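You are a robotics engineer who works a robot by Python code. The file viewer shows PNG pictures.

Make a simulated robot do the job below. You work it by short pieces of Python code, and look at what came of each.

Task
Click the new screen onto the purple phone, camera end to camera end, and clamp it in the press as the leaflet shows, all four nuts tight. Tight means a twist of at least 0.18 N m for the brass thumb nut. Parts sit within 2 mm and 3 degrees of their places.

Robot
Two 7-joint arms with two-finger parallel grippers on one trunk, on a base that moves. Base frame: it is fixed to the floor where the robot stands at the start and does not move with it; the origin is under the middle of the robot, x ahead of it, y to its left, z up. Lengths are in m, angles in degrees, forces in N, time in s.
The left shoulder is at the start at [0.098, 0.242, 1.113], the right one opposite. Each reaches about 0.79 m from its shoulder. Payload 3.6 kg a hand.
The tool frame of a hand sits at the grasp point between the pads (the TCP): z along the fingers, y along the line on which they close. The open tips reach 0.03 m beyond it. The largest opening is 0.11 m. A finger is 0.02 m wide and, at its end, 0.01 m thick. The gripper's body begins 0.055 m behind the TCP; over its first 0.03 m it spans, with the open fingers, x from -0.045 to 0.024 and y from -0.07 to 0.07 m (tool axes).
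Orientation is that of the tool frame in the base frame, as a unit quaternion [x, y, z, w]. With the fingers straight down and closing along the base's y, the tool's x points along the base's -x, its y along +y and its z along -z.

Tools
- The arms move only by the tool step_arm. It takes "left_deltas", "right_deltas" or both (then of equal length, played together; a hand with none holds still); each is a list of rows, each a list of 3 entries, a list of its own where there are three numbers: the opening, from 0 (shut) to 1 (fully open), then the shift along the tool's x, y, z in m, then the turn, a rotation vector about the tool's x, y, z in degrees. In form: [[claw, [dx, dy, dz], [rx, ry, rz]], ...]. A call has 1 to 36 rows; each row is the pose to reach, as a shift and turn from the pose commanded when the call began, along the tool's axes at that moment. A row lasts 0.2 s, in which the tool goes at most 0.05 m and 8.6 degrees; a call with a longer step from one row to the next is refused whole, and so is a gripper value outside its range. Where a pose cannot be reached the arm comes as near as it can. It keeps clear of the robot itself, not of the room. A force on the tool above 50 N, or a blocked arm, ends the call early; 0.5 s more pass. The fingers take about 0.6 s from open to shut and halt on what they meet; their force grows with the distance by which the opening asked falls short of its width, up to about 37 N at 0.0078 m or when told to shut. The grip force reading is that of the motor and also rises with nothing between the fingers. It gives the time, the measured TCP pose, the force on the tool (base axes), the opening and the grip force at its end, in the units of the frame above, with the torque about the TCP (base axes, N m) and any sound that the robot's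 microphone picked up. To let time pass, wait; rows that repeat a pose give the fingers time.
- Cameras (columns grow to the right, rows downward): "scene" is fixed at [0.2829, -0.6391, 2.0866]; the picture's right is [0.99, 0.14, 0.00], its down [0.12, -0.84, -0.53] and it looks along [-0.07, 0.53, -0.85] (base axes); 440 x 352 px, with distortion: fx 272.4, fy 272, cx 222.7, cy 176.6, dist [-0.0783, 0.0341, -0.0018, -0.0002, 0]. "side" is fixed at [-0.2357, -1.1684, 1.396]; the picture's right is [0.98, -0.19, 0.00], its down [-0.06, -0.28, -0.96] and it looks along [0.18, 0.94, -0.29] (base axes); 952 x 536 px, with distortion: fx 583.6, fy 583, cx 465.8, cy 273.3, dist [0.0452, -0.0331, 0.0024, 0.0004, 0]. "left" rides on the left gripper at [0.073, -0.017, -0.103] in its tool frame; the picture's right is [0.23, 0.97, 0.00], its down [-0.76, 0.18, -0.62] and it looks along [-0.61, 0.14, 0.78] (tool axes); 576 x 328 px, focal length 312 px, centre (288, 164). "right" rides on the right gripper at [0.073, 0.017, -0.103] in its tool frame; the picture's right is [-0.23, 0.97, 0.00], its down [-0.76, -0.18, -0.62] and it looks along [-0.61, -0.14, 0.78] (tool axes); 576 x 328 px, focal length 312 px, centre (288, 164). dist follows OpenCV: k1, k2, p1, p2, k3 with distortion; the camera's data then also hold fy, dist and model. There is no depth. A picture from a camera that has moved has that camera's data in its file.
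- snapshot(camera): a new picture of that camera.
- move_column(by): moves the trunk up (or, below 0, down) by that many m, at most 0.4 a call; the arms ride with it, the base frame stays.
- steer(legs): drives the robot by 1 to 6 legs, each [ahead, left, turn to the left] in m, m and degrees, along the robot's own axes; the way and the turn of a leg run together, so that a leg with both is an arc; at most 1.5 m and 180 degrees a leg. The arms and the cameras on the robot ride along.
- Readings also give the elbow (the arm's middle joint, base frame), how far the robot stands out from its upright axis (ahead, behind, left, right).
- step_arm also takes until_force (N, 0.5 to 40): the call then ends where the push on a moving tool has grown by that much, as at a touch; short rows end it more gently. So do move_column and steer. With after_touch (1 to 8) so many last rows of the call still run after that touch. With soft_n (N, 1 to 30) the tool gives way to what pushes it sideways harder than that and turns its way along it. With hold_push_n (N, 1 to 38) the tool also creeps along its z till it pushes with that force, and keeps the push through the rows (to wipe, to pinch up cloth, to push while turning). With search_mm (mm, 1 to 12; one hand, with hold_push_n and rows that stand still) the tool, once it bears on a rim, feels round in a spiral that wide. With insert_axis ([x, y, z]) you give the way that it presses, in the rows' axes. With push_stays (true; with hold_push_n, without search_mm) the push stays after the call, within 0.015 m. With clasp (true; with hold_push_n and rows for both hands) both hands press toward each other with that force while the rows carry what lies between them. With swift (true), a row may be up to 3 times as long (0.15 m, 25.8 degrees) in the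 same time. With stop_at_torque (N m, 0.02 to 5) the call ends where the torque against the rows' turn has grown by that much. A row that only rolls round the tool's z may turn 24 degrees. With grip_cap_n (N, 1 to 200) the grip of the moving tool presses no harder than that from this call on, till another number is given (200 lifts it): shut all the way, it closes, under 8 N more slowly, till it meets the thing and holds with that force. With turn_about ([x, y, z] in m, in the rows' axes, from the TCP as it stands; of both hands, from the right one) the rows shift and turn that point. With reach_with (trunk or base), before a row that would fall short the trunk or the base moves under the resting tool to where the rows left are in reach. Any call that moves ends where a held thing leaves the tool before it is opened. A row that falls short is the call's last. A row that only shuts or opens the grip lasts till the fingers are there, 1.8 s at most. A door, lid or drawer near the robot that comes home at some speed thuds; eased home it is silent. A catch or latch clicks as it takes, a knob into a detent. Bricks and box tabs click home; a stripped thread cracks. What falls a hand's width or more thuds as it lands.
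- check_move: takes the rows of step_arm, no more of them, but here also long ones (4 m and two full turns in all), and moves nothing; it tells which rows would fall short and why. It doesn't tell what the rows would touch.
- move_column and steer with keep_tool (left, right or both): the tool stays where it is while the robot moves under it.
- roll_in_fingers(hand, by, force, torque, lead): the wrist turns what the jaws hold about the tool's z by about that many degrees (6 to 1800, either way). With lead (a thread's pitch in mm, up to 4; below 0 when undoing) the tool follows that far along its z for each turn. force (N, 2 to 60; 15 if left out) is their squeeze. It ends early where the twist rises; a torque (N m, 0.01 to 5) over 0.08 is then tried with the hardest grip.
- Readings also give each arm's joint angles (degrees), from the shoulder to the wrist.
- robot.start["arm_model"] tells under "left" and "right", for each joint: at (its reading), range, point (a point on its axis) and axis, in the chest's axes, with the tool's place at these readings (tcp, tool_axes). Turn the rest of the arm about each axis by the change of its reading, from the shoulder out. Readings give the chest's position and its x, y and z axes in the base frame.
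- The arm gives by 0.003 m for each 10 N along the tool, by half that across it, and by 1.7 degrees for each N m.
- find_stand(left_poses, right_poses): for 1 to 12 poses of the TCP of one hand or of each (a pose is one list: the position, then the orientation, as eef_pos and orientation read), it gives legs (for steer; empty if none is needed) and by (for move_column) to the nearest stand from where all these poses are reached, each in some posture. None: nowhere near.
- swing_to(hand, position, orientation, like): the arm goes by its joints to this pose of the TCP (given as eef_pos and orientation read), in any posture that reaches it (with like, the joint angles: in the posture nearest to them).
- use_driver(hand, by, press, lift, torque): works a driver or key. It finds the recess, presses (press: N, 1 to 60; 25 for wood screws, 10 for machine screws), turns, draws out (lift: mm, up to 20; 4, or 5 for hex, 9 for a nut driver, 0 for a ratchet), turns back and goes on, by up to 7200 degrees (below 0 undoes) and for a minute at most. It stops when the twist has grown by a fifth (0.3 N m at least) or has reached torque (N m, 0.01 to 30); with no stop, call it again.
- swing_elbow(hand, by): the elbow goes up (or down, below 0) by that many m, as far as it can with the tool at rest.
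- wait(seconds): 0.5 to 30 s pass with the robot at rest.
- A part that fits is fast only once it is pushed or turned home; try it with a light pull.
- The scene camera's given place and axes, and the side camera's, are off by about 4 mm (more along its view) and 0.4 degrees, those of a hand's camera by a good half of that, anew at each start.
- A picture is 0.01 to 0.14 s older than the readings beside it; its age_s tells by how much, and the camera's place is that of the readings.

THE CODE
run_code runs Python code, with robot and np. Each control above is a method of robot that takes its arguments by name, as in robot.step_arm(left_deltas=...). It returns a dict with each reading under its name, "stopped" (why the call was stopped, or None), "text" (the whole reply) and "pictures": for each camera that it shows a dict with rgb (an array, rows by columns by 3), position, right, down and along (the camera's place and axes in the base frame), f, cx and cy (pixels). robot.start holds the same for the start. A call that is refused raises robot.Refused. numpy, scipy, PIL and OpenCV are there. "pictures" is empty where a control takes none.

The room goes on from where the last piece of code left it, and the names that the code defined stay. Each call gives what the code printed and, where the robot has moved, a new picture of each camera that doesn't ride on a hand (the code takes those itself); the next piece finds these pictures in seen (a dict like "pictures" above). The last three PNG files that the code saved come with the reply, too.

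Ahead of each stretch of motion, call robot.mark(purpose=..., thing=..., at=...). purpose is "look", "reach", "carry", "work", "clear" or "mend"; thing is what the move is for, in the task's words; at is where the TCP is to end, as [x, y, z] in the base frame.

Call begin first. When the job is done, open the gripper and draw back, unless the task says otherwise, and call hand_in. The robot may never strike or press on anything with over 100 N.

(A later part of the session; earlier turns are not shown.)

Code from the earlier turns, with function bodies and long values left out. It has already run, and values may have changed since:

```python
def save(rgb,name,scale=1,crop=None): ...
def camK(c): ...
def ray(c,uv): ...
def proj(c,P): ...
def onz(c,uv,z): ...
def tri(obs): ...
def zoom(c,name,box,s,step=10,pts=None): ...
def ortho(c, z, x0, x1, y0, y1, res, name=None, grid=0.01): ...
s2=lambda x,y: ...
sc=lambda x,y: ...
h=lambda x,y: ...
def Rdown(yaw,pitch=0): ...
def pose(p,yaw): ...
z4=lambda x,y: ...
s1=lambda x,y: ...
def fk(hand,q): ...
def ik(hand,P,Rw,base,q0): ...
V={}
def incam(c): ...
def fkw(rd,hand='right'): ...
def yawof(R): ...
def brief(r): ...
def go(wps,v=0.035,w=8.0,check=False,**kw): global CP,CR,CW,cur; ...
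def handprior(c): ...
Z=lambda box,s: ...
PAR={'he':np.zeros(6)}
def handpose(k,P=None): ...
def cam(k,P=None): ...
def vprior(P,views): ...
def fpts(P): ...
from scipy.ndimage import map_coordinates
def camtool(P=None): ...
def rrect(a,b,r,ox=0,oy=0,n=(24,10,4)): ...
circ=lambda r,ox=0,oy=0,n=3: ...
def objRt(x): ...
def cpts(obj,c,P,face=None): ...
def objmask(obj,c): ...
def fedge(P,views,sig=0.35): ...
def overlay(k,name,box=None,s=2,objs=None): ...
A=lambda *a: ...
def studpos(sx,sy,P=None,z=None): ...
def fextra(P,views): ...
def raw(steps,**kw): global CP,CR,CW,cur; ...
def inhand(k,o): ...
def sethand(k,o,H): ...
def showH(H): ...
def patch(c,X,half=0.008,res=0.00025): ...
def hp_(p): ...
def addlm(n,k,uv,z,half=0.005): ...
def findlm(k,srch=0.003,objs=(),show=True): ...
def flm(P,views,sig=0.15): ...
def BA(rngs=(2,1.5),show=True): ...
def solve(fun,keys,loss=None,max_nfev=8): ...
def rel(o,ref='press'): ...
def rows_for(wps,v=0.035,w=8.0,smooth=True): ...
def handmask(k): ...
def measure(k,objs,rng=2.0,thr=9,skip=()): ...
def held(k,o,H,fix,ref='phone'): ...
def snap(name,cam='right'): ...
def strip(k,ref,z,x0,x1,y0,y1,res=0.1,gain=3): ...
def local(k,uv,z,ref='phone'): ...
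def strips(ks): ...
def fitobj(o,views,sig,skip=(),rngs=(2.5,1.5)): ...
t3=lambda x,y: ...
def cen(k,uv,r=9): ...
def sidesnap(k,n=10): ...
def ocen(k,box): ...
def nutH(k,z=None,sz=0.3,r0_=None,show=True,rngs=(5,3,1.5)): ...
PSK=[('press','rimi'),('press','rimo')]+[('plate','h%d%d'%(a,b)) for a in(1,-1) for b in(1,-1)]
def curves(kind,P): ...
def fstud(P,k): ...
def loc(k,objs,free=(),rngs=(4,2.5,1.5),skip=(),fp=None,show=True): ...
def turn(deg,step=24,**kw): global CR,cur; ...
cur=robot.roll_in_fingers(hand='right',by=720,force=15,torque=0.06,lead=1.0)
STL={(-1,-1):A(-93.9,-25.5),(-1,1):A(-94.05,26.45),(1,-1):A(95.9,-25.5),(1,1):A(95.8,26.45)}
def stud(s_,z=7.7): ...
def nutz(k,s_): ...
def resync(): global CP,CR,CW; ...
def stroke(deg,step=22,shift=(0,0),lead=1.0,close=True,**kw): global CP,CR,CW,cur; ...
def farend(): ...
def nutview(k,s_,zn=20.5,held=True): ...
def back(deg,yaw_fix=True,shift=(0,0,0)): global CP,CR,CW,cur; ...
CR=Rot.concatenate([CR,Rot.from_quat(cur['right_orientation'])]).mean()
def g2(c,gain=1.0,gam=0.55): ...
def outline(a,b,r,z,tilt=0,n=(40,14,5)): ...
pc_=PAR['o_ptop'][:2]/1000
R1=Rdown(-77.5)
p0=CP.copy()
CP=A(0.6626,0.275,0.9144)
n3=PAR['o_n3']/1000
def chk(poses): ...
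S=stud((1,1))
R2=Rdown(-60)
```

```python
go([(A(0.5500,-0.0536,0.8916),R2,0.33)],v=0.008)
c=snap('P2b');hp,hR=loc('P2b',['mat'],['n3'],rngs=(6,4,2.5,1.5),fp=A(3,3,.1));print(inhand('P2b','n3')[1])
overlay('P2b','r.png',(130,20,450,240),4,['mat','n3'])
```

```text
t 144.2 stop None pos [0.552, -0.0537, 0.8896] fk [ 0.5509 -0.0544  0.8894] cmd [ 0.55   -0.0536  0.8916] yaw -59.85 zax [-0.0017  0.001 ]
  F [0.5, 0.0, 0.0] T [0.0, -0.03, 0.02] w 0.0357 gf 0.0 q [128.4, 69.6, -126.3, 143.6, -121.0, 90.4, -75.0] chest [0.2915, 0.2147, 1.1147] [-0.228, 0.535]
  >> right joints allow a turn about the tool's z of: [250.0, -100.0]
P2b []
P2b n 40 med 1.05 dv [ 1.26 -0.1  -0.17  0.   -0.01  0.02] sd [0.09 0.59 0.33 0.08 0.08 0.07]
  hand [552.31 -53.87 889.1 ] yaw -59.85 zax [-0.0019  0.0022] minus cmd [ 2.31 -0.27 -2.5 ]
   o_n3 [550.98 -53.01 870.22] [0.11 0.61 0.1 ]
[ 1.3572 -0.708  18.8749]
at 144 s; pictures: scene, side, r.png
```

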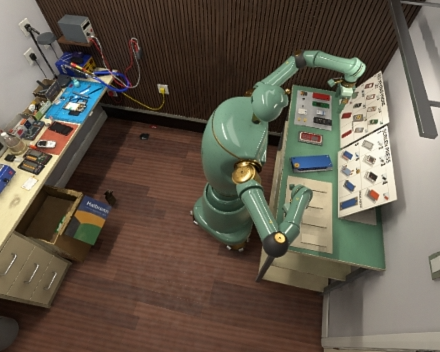

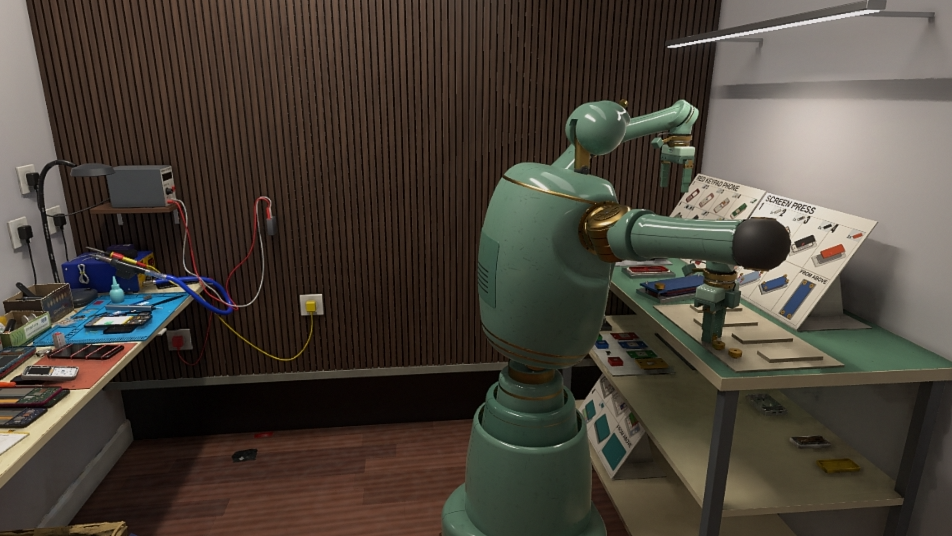

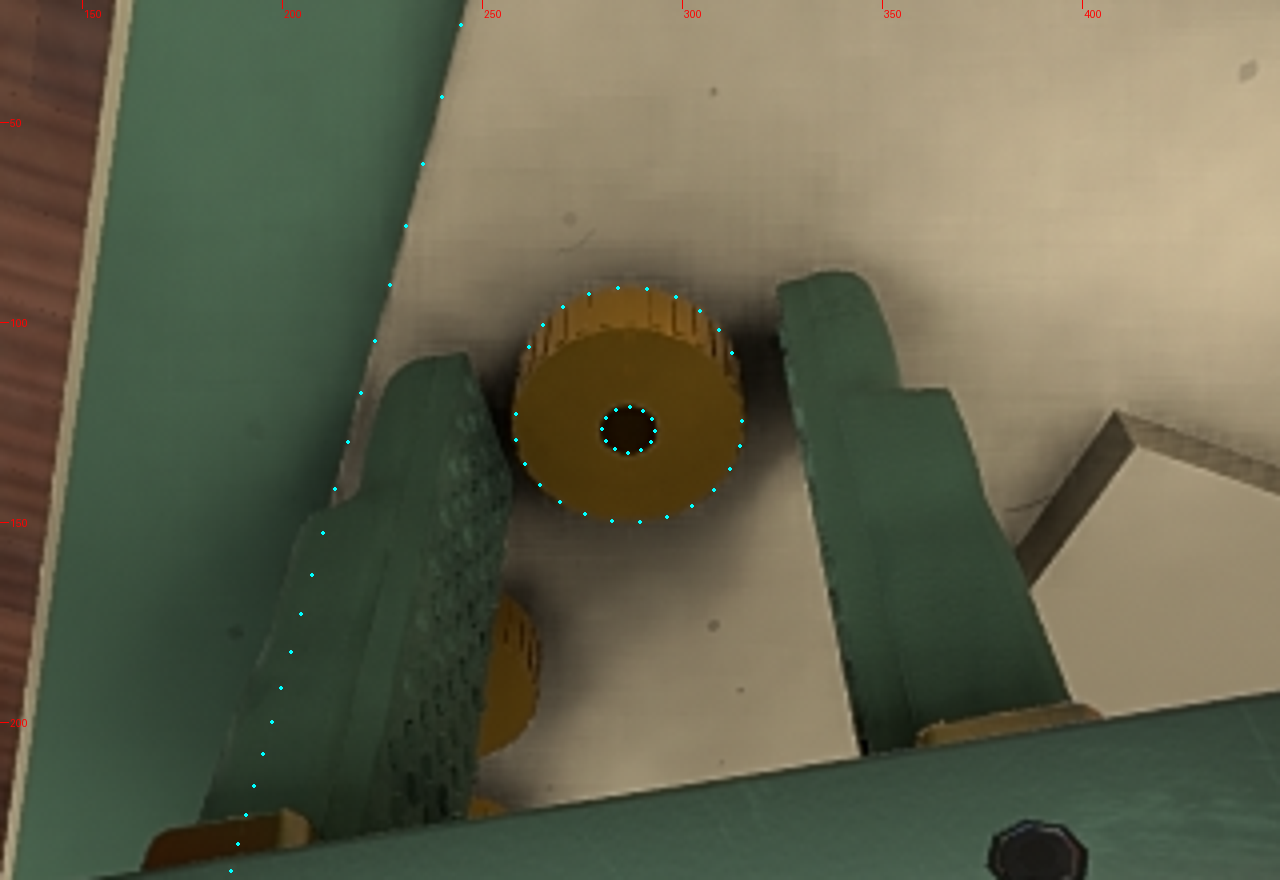

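```python
p=CP+CR.apply(A(0.0008,-0.0005,-0.0008))
raw([(p,CR,0.27),(p,CR,0.0)],grip_cap_n=20)
c=snap('P2c');c['held']=('n4',(np.diag([-1.,1,-1]),A(0.3,0,20)));hp,hR=loc('P2c',['mat'],[],rngs=(6,4,2.5,1.5));zn=hp[2]*1000-870.25;print('zn',zn);Hn=nutH('P2c',zn,sz=0.5);zn=float(Hn[1][2])
S=stud((1,1));R3=Rdown(25)
tgt=A(*S[:2],0.933)-R3.apply(A(Hn[1][0],Hn[1][1],0))/1000
robot.mark(purpose="carry",thing="second brass thumb nut",at=[float(tgt[0]),float(tgt[1]),0.9232])
assert 0.02<cur['right_grip_width']<0.027
go([(CP+A(0.003,0.008,0.03),Rdown(-56),0),(A(0.655,0.135,0.955),Rdown(-15),0),(tgt+A(-0.008,-0.014,0.013),Rdown(21),0),(tgt,R3,0)],v=0.033)
hp,hR,Hn=nutview('Q2',(1,1),zn);print(stud((1,1))*1000)
```

```text
t 145.5 stop None pos [0.5505, -0.0543, 0.8897] fk [ 0.5505 -0.0536  0.8894] cmd [ 0.5492 -0.0532  0.8924] yaw -60.00 zax [0.002  0.0035]
  F [1.2, 0.5, 2.9] T [0.01, -0.03, 0.0] w 0.0234 gf 17.6 q [128.3, 69.7, -126.2, 143.9, -121.3, 90.3, -74.7] chest [0.2916, 0.2148, 1.1147] [-0.228, 0.535]
  >> right joints allow a turn about the tool's z of: [250.0, -100.0]
P2c []
P2c n 15 med 0.25 dv [ 1.31 -0.08 -0.03  0.   -0.01  0.11] sd [0.08 0.6  0.6  0.08 0.08 0.06]
  hand [551.69 -53.9  889.56] yaw -59.81 zax [0.0019 0.0035] minus cmd [ 2.52 -0.75 -2.84]
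zn 19.312366176887394
nut in hand [ 0.34  0.02 18.96] world [551.57 -53.53 870.6 ] 23
t 149.2 stop None pos [0.7507, 0.3217, 0.9327] fk [0.7496 0.3209 0.9325] cmd [0.7506 0.3219 0.933 ] yaw 25.18 zax [0.0022 0.0087]
  F [0.0, 0.0, -0.3] T [0.01, -0.03, -0.02] w 0.0234 gf 17.8 q [115.6, -13.6, -110.2, 55.5, -94.3, 93.7, -168.6] chest [0.2917, 0.2148, 1.1147] [-0.228, 0.535]
  >> right joints allow a turn about the tool's z of: [340.0, 0.0]
Q2 [('t6', 0.98, [-0.0, 0.04])]
Q2 n 25 med 0.23 dv [ 0.2   0.13 -0.45  0.01 -0.   -0.01] sd [0.18 0.24 0.2  0.07 0.08 0.08]
  hand [749.94 321.73 931.97] yaw 25.15 zax [0.0036 0.007 ] minus cmd [-0.67 -0.17 -1.03]
   o_ptop [662.79 275.91 883.52  12.49] [0.22 0.27 0.1  0.17]
nut in hand [ 0.49  0.11 18.74] world [749.52 321.75 913.22] 22
nut top over plate 27.82, miss 0.46
plate rows far, near [281.52 284.52]
[750.6004 322.4617 891.2156]
at 149 s; pictures: scene, side, r.png, z.png
```

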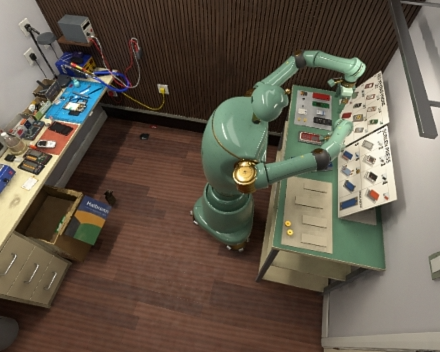

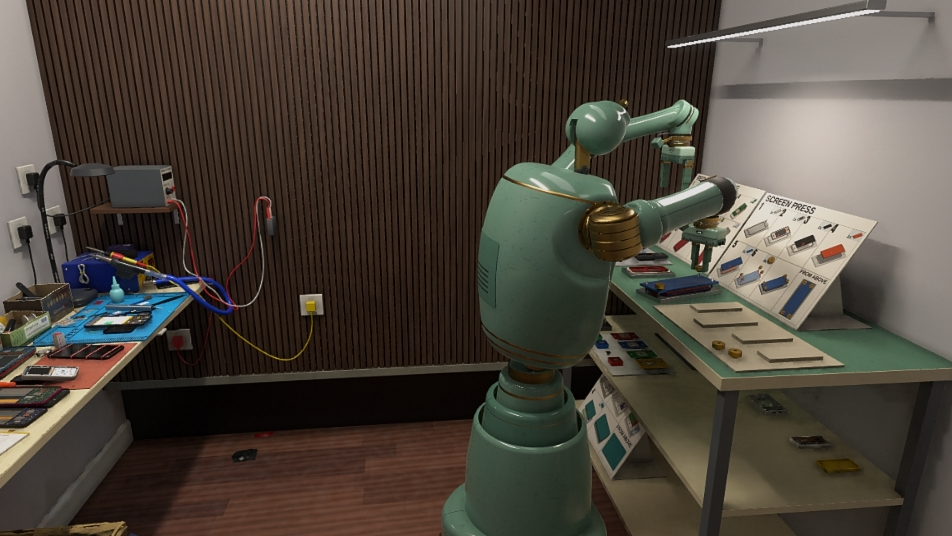

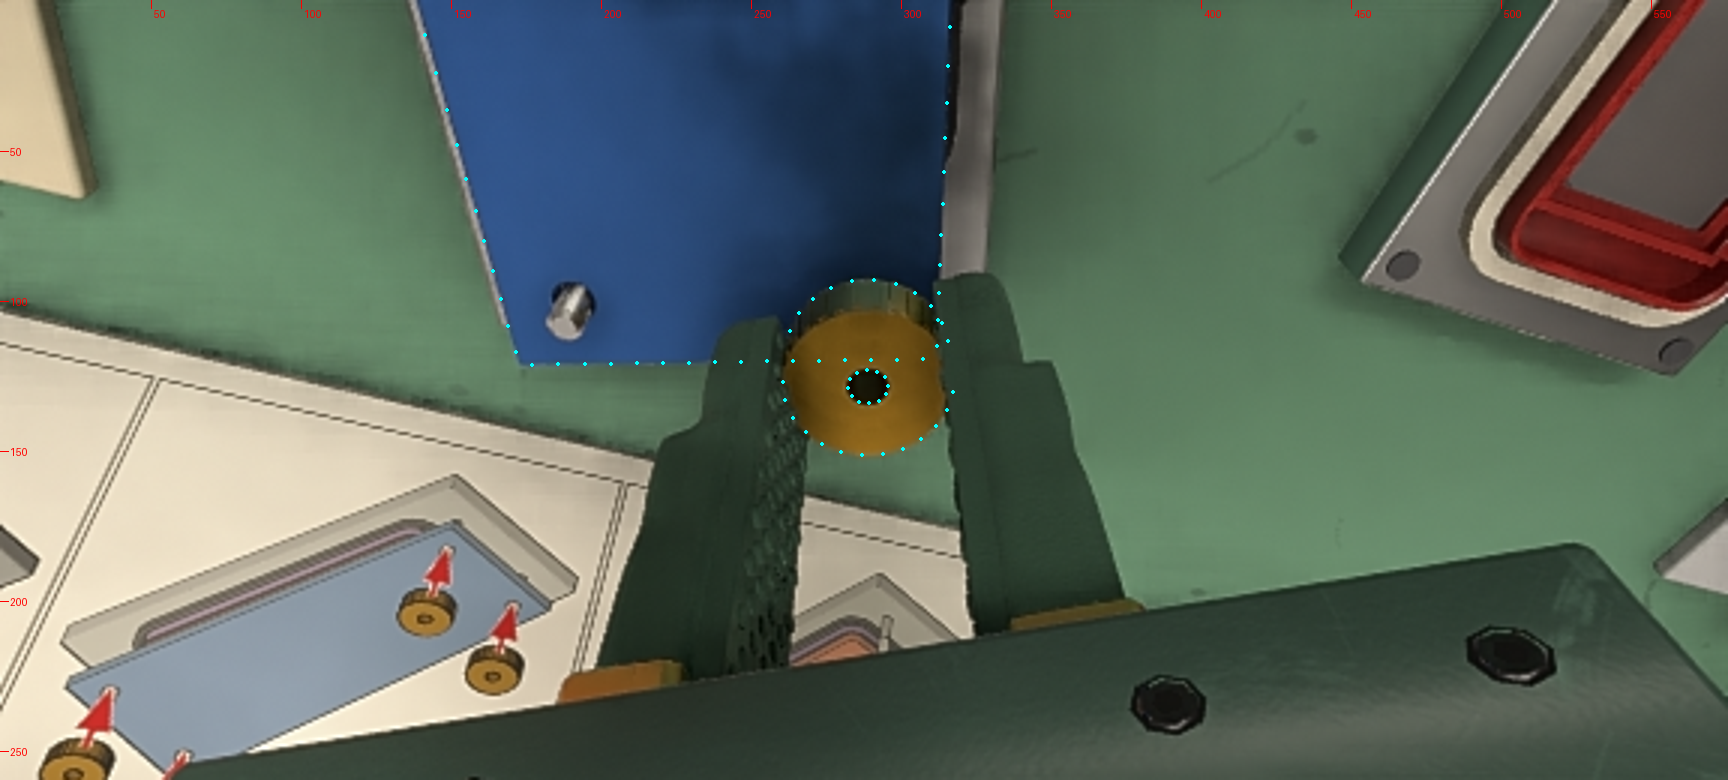

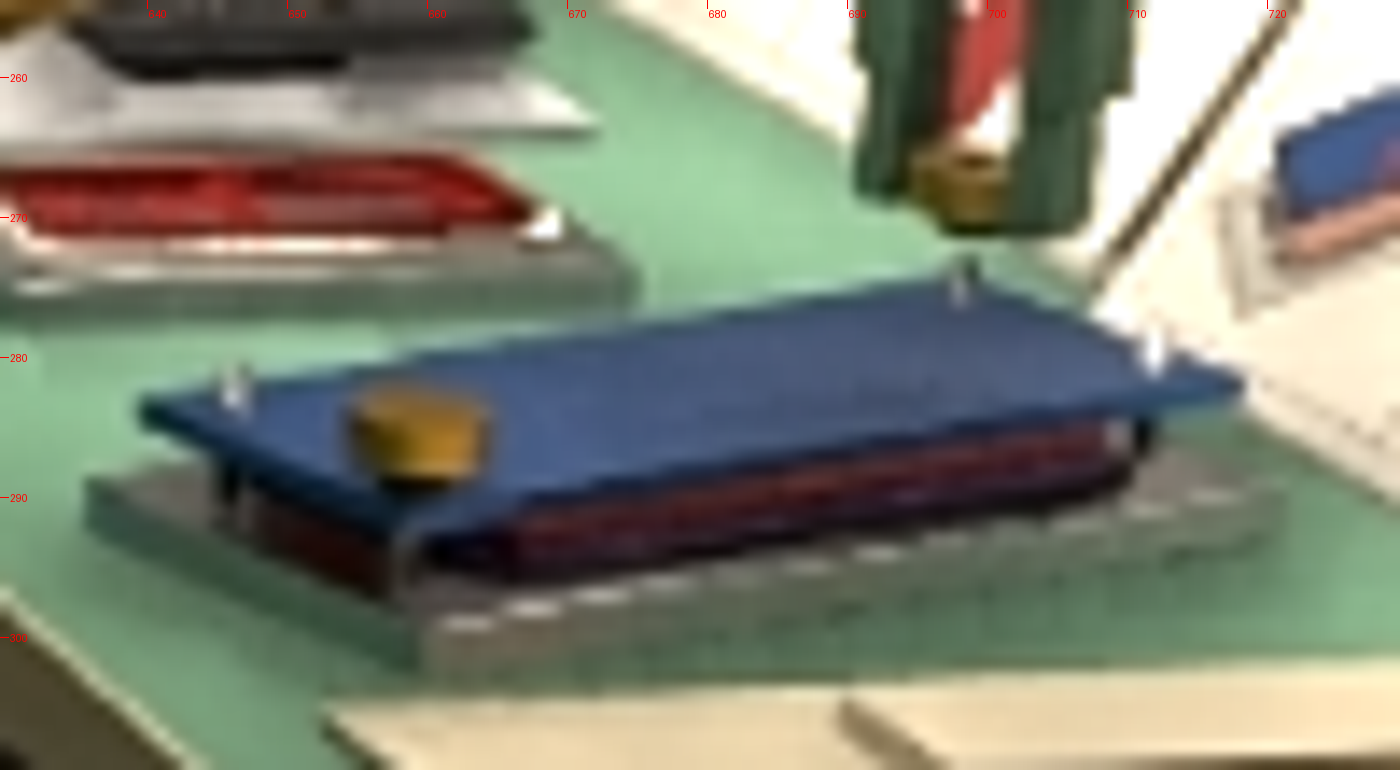

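```python
p=CP+A(0.0005,0.0005,0)
r=raw([(A(p[0],p[1],z),CR,0) for z in (0.930,0.9275,0.9255,0.9235,0.9215,0.9195,0.9175,0.9155,0.9135)],until_force=3)
hp,hR,Hn=nutview('Q2b',(1,1),zn);print(stud((1,1))*1000)
```

```text
STOPPED: commanded pose needs resync
t 150.5 stop stopped in row 4 (right hand): the force on the tool changed by as much as was asked; the commanded pose now lies on the row's line, as far along as the tool got pos [0.7521, 0.322, 0.9257] fk [0.7511 0.3221 0.9261] cmd [0.7511 0.3224 0.9135] yaw 25.18 zax [0.0026 0.0067]
  F [-1.0, -0.2, 0.3] T [0.03, 0.01, -0.02] w 0.0234 gf 17.9 q [114.7, -14.1, -110.5, 54.4, -94.4, 93.4, -168.9] chest [0.2916, 0.2149, 1.1147] [-0.228, 0.535]
  >> right joints allow a turn about the tool's z of: [340.0, 0.0]
  >> stopped in row 4 (right hand): the force on the tool changed by as much as was asked; the commanded pose now lies on the row's line, as far along as the tool got
Q2b [('t6', 0.97, [-0.03, 0.02])]
Q2b n 22 med 0.40 dv [ 1.4   0.87 -2.12  0.09 -0.04 -0.04] sd [0.17 0.23 0.21 0.08 0.08 0.08]
  hand [752.89 323.22 923.55] yaw 25.08 zax [0.0032 0.0078] minus cmd [ 1.77  0.82 10.05]
   o_ptop [661.71 277.98 883.59  12.46] [0.23 0.26 0.1  0.18]
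nut in hand [ 0.52  0.09 18.69] world [752.44 323.24 904.85] 22
nut top over plate 25.25, miss 1.84
plate rows far, near [281.61 284.51]
[749.5518 324.4762 891.2945]
at 150 s; pictures: scene, side, r.png, z.png
```

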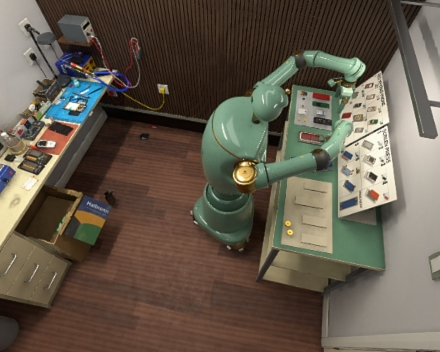

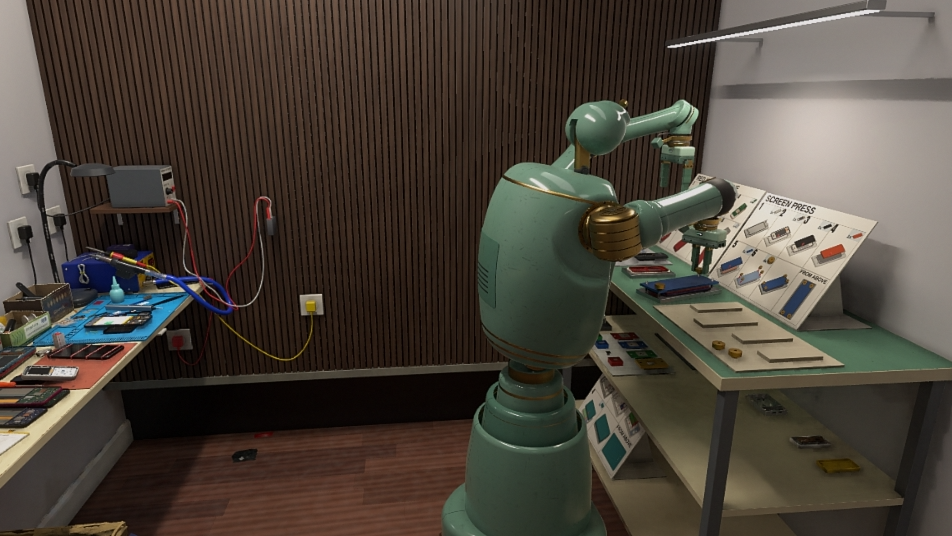

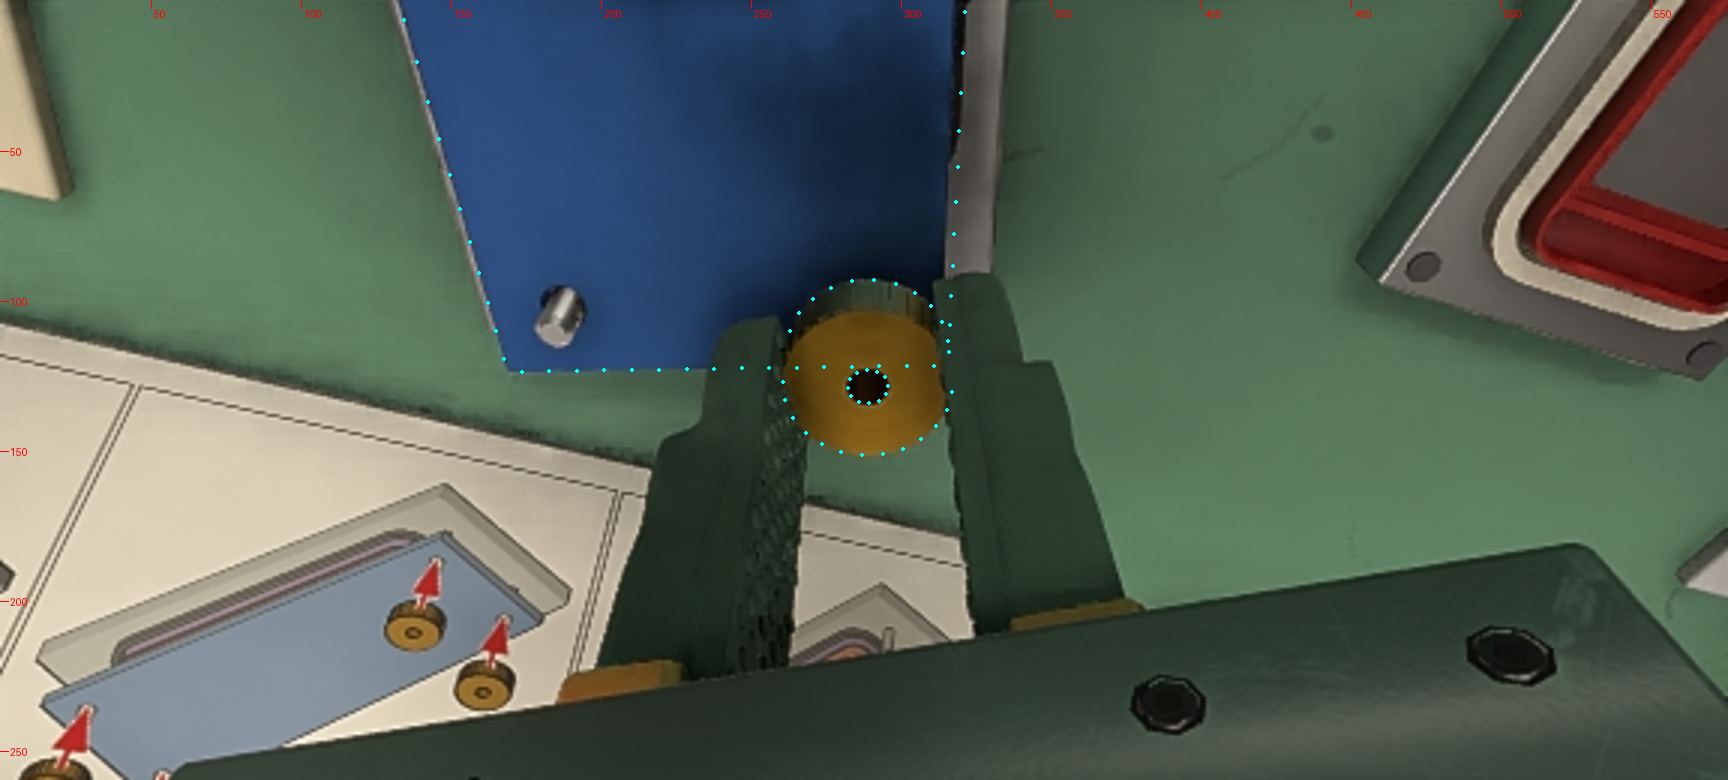

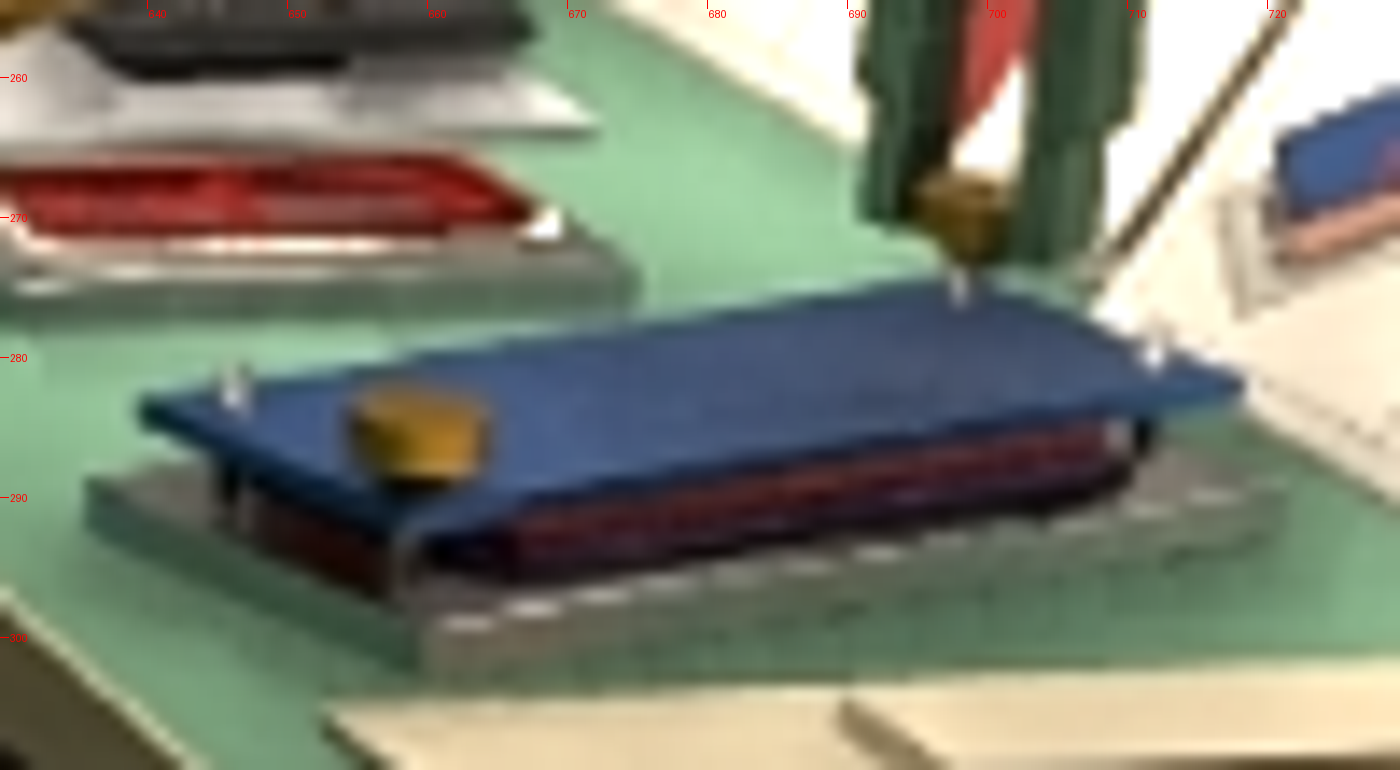

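```python
zoom(g2(V['Q2b']),'a.png',(168,88,208,128),22,5);zoom(g2(V['Q2']),'b.png',(170,86,210,126),22,5)
```

```text
at 150 s; pictures: a.png, b.png
```

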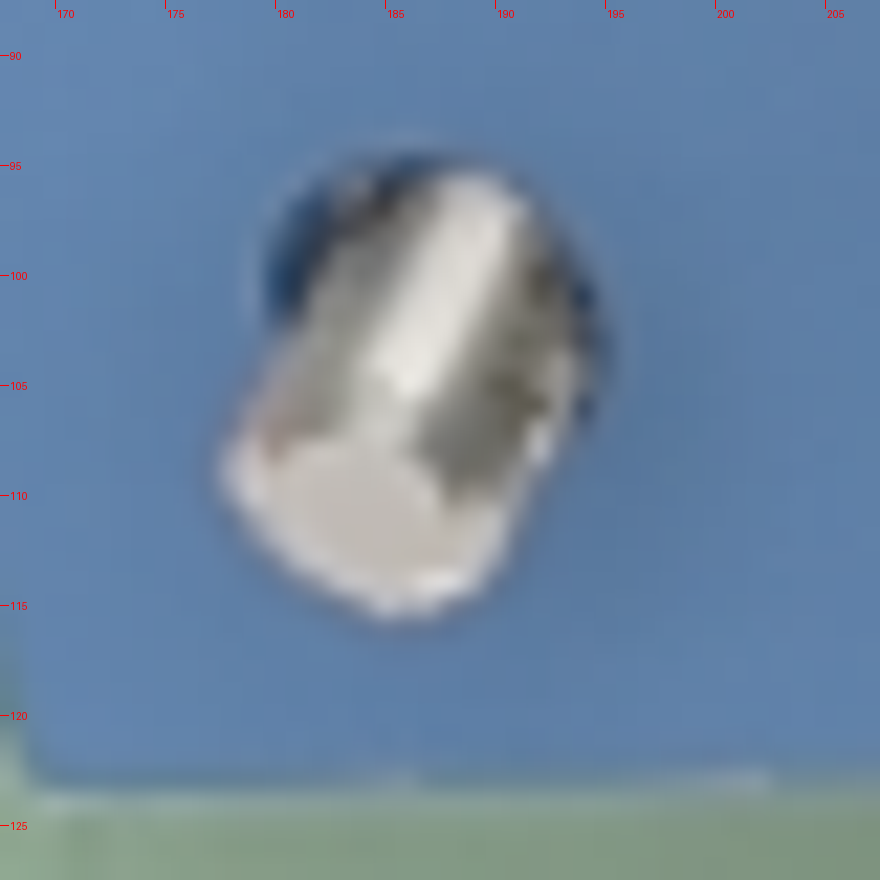

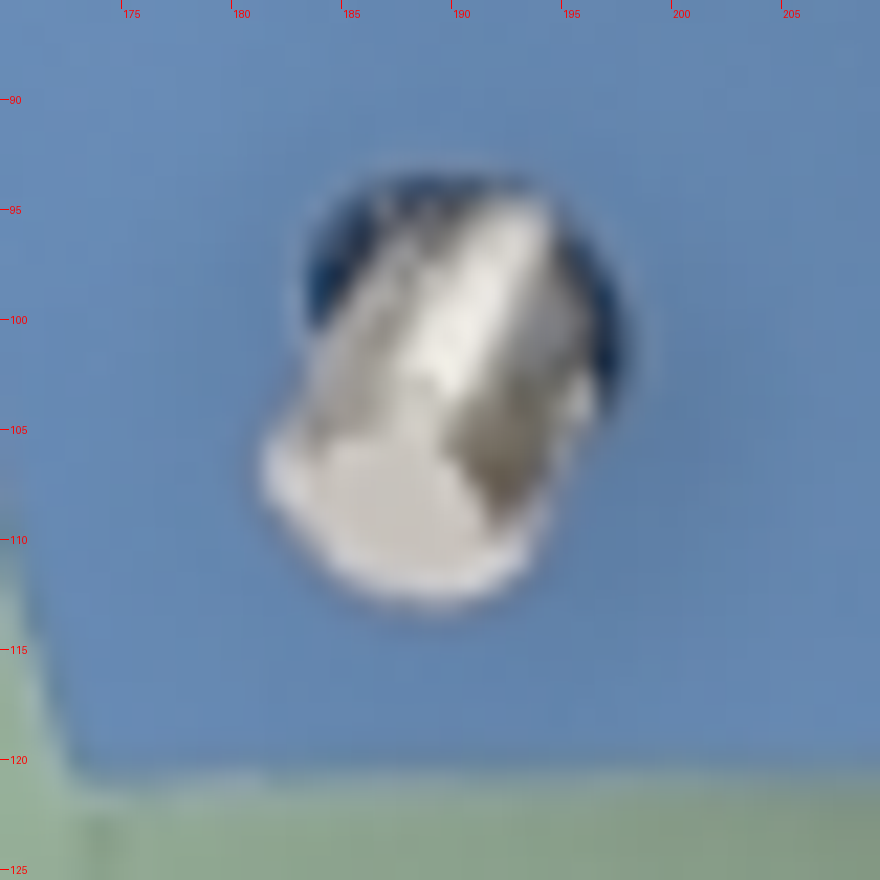

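```python
def bluefit(k,rng=7):
    """coarse fit of the hand's pose to the blue region's outline (keeps the fine fit off the press's edge)"""
    c=cam(k);a=np.asarray(c['rgb'],float);B=(a[...,2]-a[...,0])/(a[...,2]+a[...,0]+12);B=B*(a[...,2]>a[...,1])
    for it in range(3):
        c=cam(k);g=PAR['g_plate'];R,t=objRt(PAR['o_ptop']);L=[];N=[]
        for x in np.arange(-100,101,5.):
            for s in(1,-1): L.append([x,s*g[1],0]);N.append([0,s,0])
        for y in np.arange(-33,34,4.):
            for s in(1,-1): L.append([s*g[0],y,0]);N.append([s,0,0])
        L=np.array(L);N=np.array(N,float);X=(L@R.T+t)/1000;Nw=N@R.T
        face=((np.array(c['position'])-X)*Nw).sum(1)>0;L[face,2]=-6;X=(L@R.T+t)/1000
        uv=proj(c,X);d=proj(c,X+Nw*1e-3)-uv;tg=proj(c,X+np.cross(Nw,[0,0,1])*1e-3)-uv;tg/=np.linalg.norm(tg,axis=1)[:,None];d-=tg*(d*tg).sum(1)[:,None];d/=np.linalg.norm(d,axis=1)[:,None]
        ss=np.arange(-rng-3,rng+3.01,.25);keep=[];Q=[]
        for i in range(len(X)):
            if not(3<uv[i,0]<572 and 3<uv[i,1]<200) or (X[i]-c['position'])@c['along']<0.05: continue
            if 205<uv[i,0]<372 and uv[i,1]>84: continue
            pr=map_coordinates(B,[uv[i,1]+ss*d[i,1],uv[i,0]+ss*d[i,0]],order=1,mode='nearest')
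            if pr[:8].mean()<0.15: continue
            j=np.where(pr<0.5*pr[:8].mean())[0]
            if len(j) and j[0]>8: keep.append(i);Q.append(uv[i]+d[i]*ss[j[0]])
        keep=np.array(keep);Q=np.array(Q);P0=PAR['o_ptop'].copy()
        def f(P):
            R,t=objRt(P['o_ptop']);return np.r_[((proj(cam(k,P),(L[keep]@R.T+t)/1000)-Q)*d[keep]).sum(1)/0.6,(P['o_ptop']-P0)/A(4,4,.02,1.0),P['v_'+k]/A(.6,.6,.5,.08,.08,.08)]
        s,sd=solve(f,['v_'+k,'o_ptop'])
def nutview(k,s_,zn=20.5,held=True,new=True,side=True):
    c=snap(k) if new else V[k]
    if held: c['held']=('n4',(np.diag([-1.,1,-1]),A(0.3,0,zn)))
    handprior(c);PAR['v_'+k]=np.zeros(6);PAR['o_ptop'][2]=883.5;bluefit(k)
    hp,hR=loc(k,[],['ptop'],rngs=(1.5,1.2),fp=A(2,2,.1,.6));Hn=nutH(k,zn,sz=0.05);nutz(k,s_)
    off=stud(s_)*1000-PAR['o__n'];print('stud - nut (mm)',np.round(off[:2],2),'nut top over plate by pose %.2f'%(PAR['o__n'][2]-PAR['o_ptop'][2]))
    overlay(k,'r.png',(0,0,576,260),3,['ptop','_n'])
    if side: farend()
    return hp,hR,Hn
for k,uv in(('Q2',(187.5,107.6)),('Q2b',(184.0,110.0))):
    PAR['o_ptop']=A(662.6,275.3,883.5,12.55);nutview(k,(1,1),18.9,new=False,side=False)
    X=onz(cam(k),uv,0.8912);a_=np.radians(PAR['o_ptop'][3]);print('far-right seen',X*1000,'model',stud((1,-1))*1000,' far-left from it',X[:2]*1000+51.9*A(-np.sin(a_),np.cos(a_)))
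```

```text
Q2 [('t6', 0.98, [-0.0, 0.05])]
Q2 n 25 med 0.22 dv [ 0.19  0.13 -0.45  0.01 -0.   -0.01] sd [0.17 0.23 0.2  0.07 0.08 0.08]
  hand [749.93 321.74 931.96] yaw 25.14 zax [0.0037 0.007 ] minus cmd [-0.68 -0.16 -1.04]
   o_ptop [662.78 275.97 883.52  12.46] [0.22 0.27 0.1  0.17]
nut in hand [ 0.4   0.09 18.89] world [749.6  321.78 913.07] 22
nut top over plate 27.76, miss 0.45
stud - nut (mm) [1.02 0.68] nut top over plate by pose 29.55
far-right seen [761.333  271.2547 891.2   ] model [761.9222 271.7563 891.2165]  far-left from it [750.1371 321.9328]
Q2b [('t6', 0.97, [-0.02, 0.05])]
Q2b n 25 med 0.27 dv [ 0.99 -0.12  0.12  0.   -0.02 -0.03] sd [0.17 0.23 0.19 0.07 0.08 0.08]
  hand [752.48 322.23 925.78] yaw 25.09 zax [0.0028 0.0062] minus cmd [ 1.37 -0.17 12.28]
   o_ptop [662.95 275.93 883.5   12.61] [0.22 0.26 0.1  0.16]
nut in hand [ 0.4   0.07 18.89] world [752.13 322.24 906.89] 21
nut top over plate 25.52, miss 0.72
stud - nut (mm) [-1.48  0.41] nut top over plate by pose 23.39
far-right seen [761.76   271.4912 891.2   ] model [762.0999 271.9816 891.1998]  far-left from it [750.4269 322.1388]
at 150 s; pictures: r.png
```

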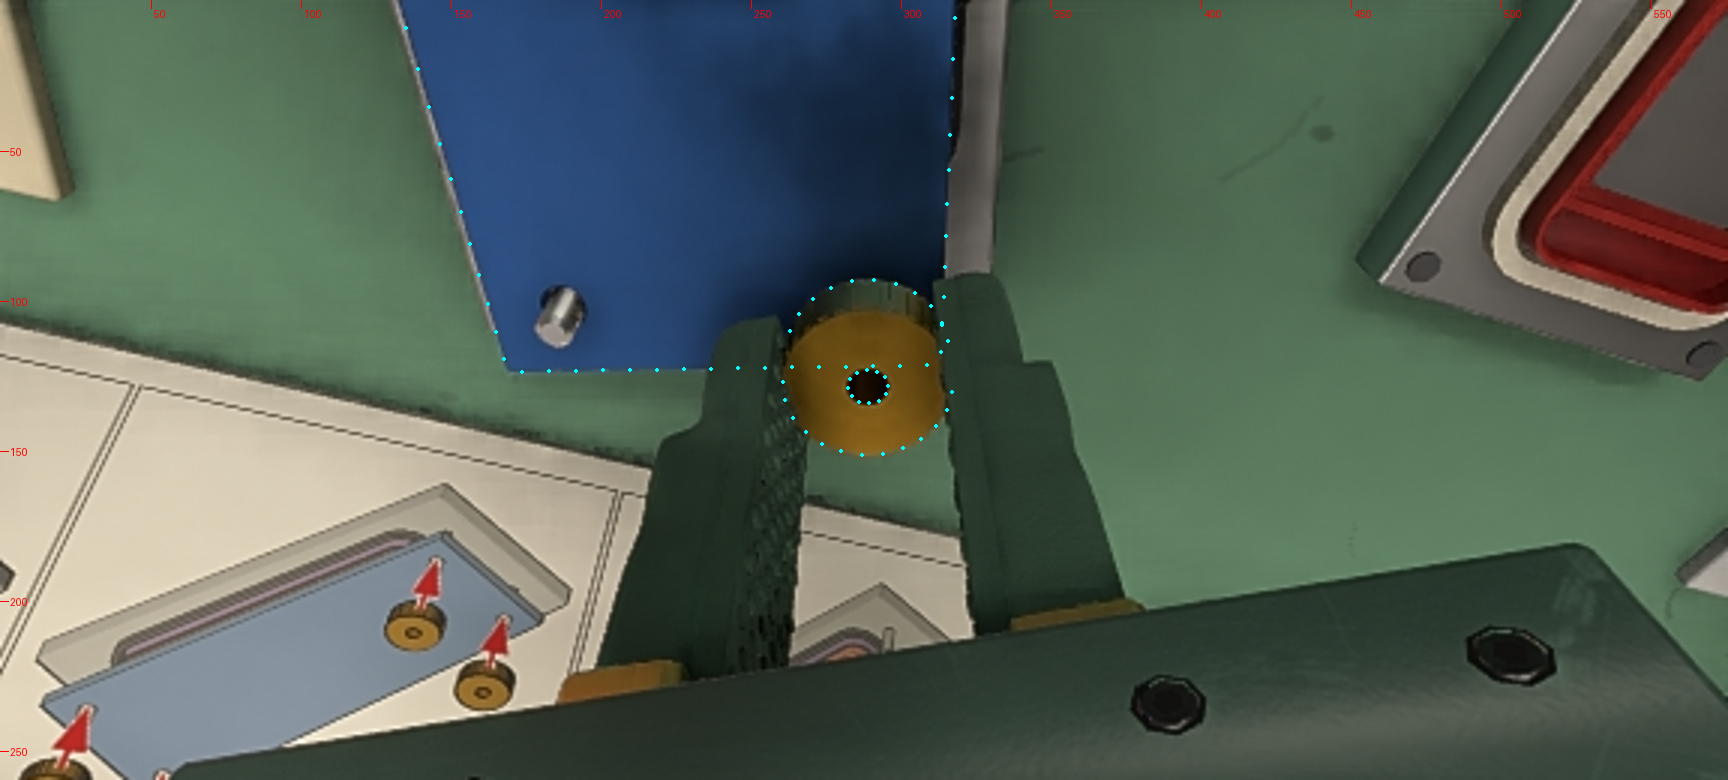

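```python
CP=A(CP[0],CP[1],0.9259)
STL[(1,1)]=A(95.4,26.1);STL[(1,-1)]=A(95.4,-25.8)
p=CP+A(-0.0018,0.0001,0)
r=raw([(A(p[0],p[1],z),CR,0) for z in (0.9259,0.9245,0.9225,0.9205,0.9185,0.9165,0.9145,0.9125)],until_force=3)
hp,hR,Hn=nutview('Q2c',(1,1),18.9,side=False)
```

```text
STOPPED: commanded pose needs resync
t 152.0 stop stopped in row 5 (right hand): the force on the tool changed by as much as was asked; the commanded pose now lies on the row's line, as far along as the tool got pos [0.7498, 0.3229, 0.9205] fk [0.75   0.3219 0.9221] cmd [0.7493 0.3225 0.9125] yaw 25.07 zax [0.0054 0.0033]
  F [0.6, -0.3, -1.0] T [-0.02, 0.04, -0.02] w 0.0234 gf 17.9 q [114.4, -13.9, -110.6, 55.1, -94.6, 92.8, -168.1] chest [0.2919, 0.215, 1.1147] [-0.228, 0.535]
  >> right joints allow a turn about the tool's z of: [340.0, 0.0]
  >> heard: pop
  >> stopped in row 5 (right hand): the force on the tool changed by as much as was asked; the commanded pose now lies on the row's line, as far along as the tool got
Q2c [('t6', 0.97, [-0.01, 0.05])]
Q2c n 24 med 0.19 dv [ 0.69 -0.32  0.13 -0.01 -0.01 -0.02] sd [0.17 0.23 0.18 0.07 0.08 0.08]
  hand [750.51 322.29 921.53] yaw 25.03 zax [0.0041 0.0035] minus cmd [ 1.2  -0.21  9.03]
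   o_ptop [662.82 276.26 883.5   12.45] [0.22 0.26 0.1  0.16]
nut in hand [ 0.48  0.05 18.89] world [750.13 322.19 902.64] 22
nut top over plate 18.77, miss 0.06
stud - nut (mm) [0.22 0.11] nut top over plate by pose 19.14
at 152 s; pictures: scene, side, r.png
```

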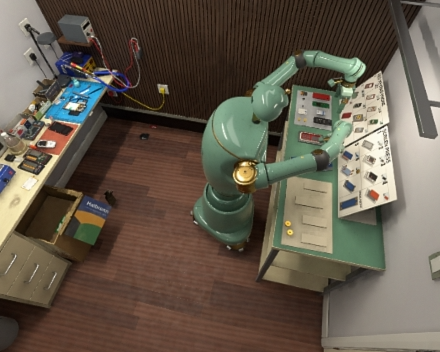

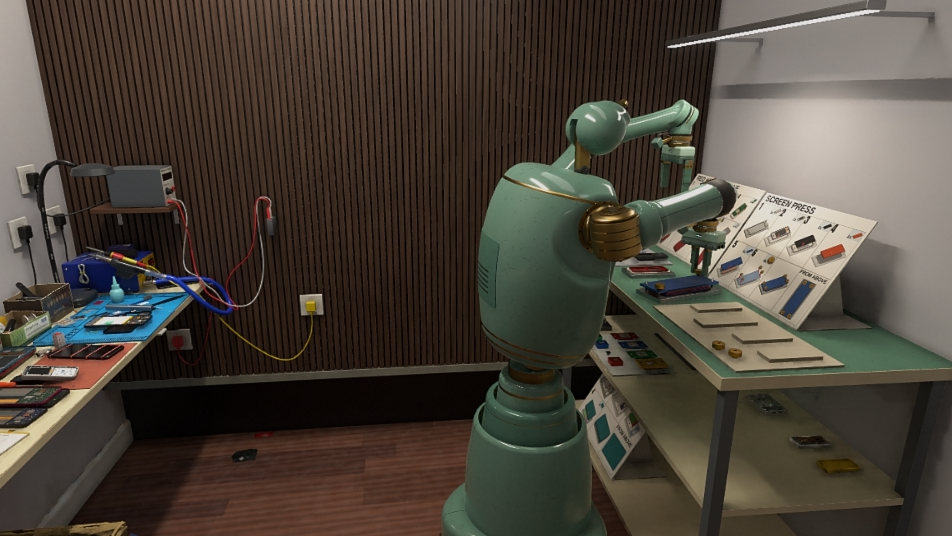

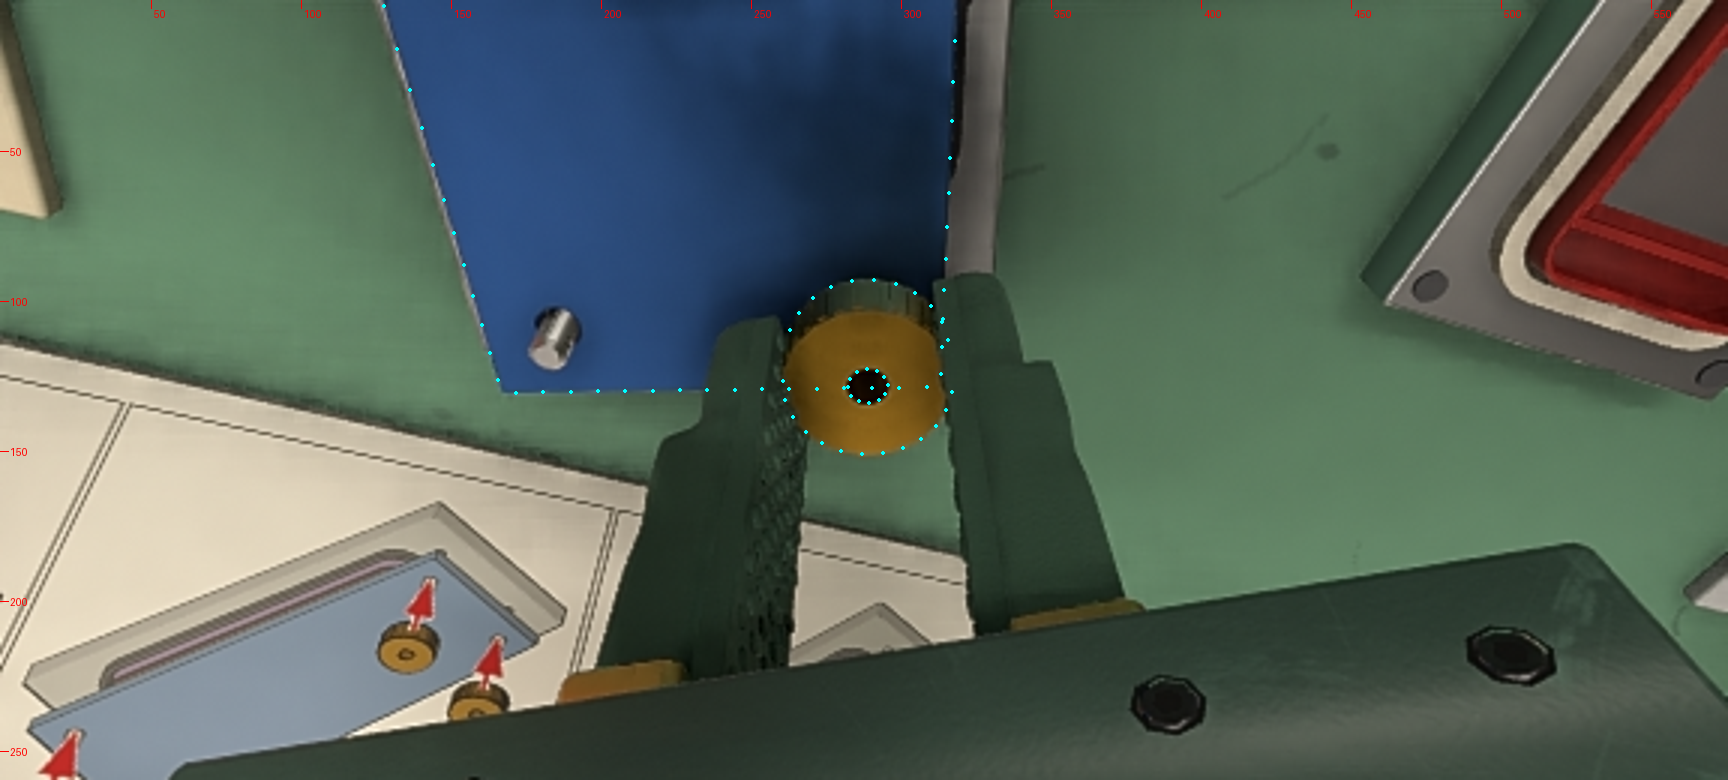

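```python
CP=A(CP[0],CP[1],0.9217)
robot.mark(purpose="work",thing="second brass thumb nut (run it down to the plate)",at=[float(CP[0]),float(CP[1]),0.9178])
r=stroke(320,close=False,hold_push_n=3)
TURN={(-1,-1):1436,(1,1):320}
hp,hR,Hn=nutview('Q2d',(1,1),18.9)
```

```text
t 155.5 stop None pos [0.751, 0.3229, 0.9203] fk [0.75   0.3229 0.9209] cmd [0.7493 0.3225 0.9208] yaw 65.09 zax [0.0061 0.0015]
  F [-2.3, -0.8, 1.9] T [-0.02, 0.01, 0.0] w 0.0234 gf 17.7 q [110.3, -12.9, -103.5, 54.9, -105.1, 98.1, 151.1] chest [0.2919, 0.2153, 1.1146] [-0.228, 0.535]
  >> right joints allow a turn about the tool's z of: [20.0, -320.0]
  >> heard: snap
  turned 319.97758223988956
Q2d [('t5', 0.95, [-0.31, 0.41]), ('t6', 0.97, [0.03, -0.07])]
Q2d n 23 med 0.35 dv [-0.41 -1.3  -0.01 -0.03 -0.01  0.06] sd [0.16 0.24 0.24 0.07 0.08 0.08]
  hand [749.48 321.78 920.39] yaw 65.09 zax [0.0044 0.003 ] minus cmd [ 0.16 -0.72 -0.42]
   o_ptop [661.35 276.57 883.48  11.79] [0.23 0.21 0.1  0.16]
nut in hand [ 0.34  0.03 18.89] world [749.39 321.55 901.5 ] 21
nut top over plate 17.93, miss 0.03
stud - nut (mm) [0.01 0.06] nut top over plate by pose 18.02
plate rows far, near [281.69 284.57]
at 155 s; pictures: scene, side, r.png, z.png
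```

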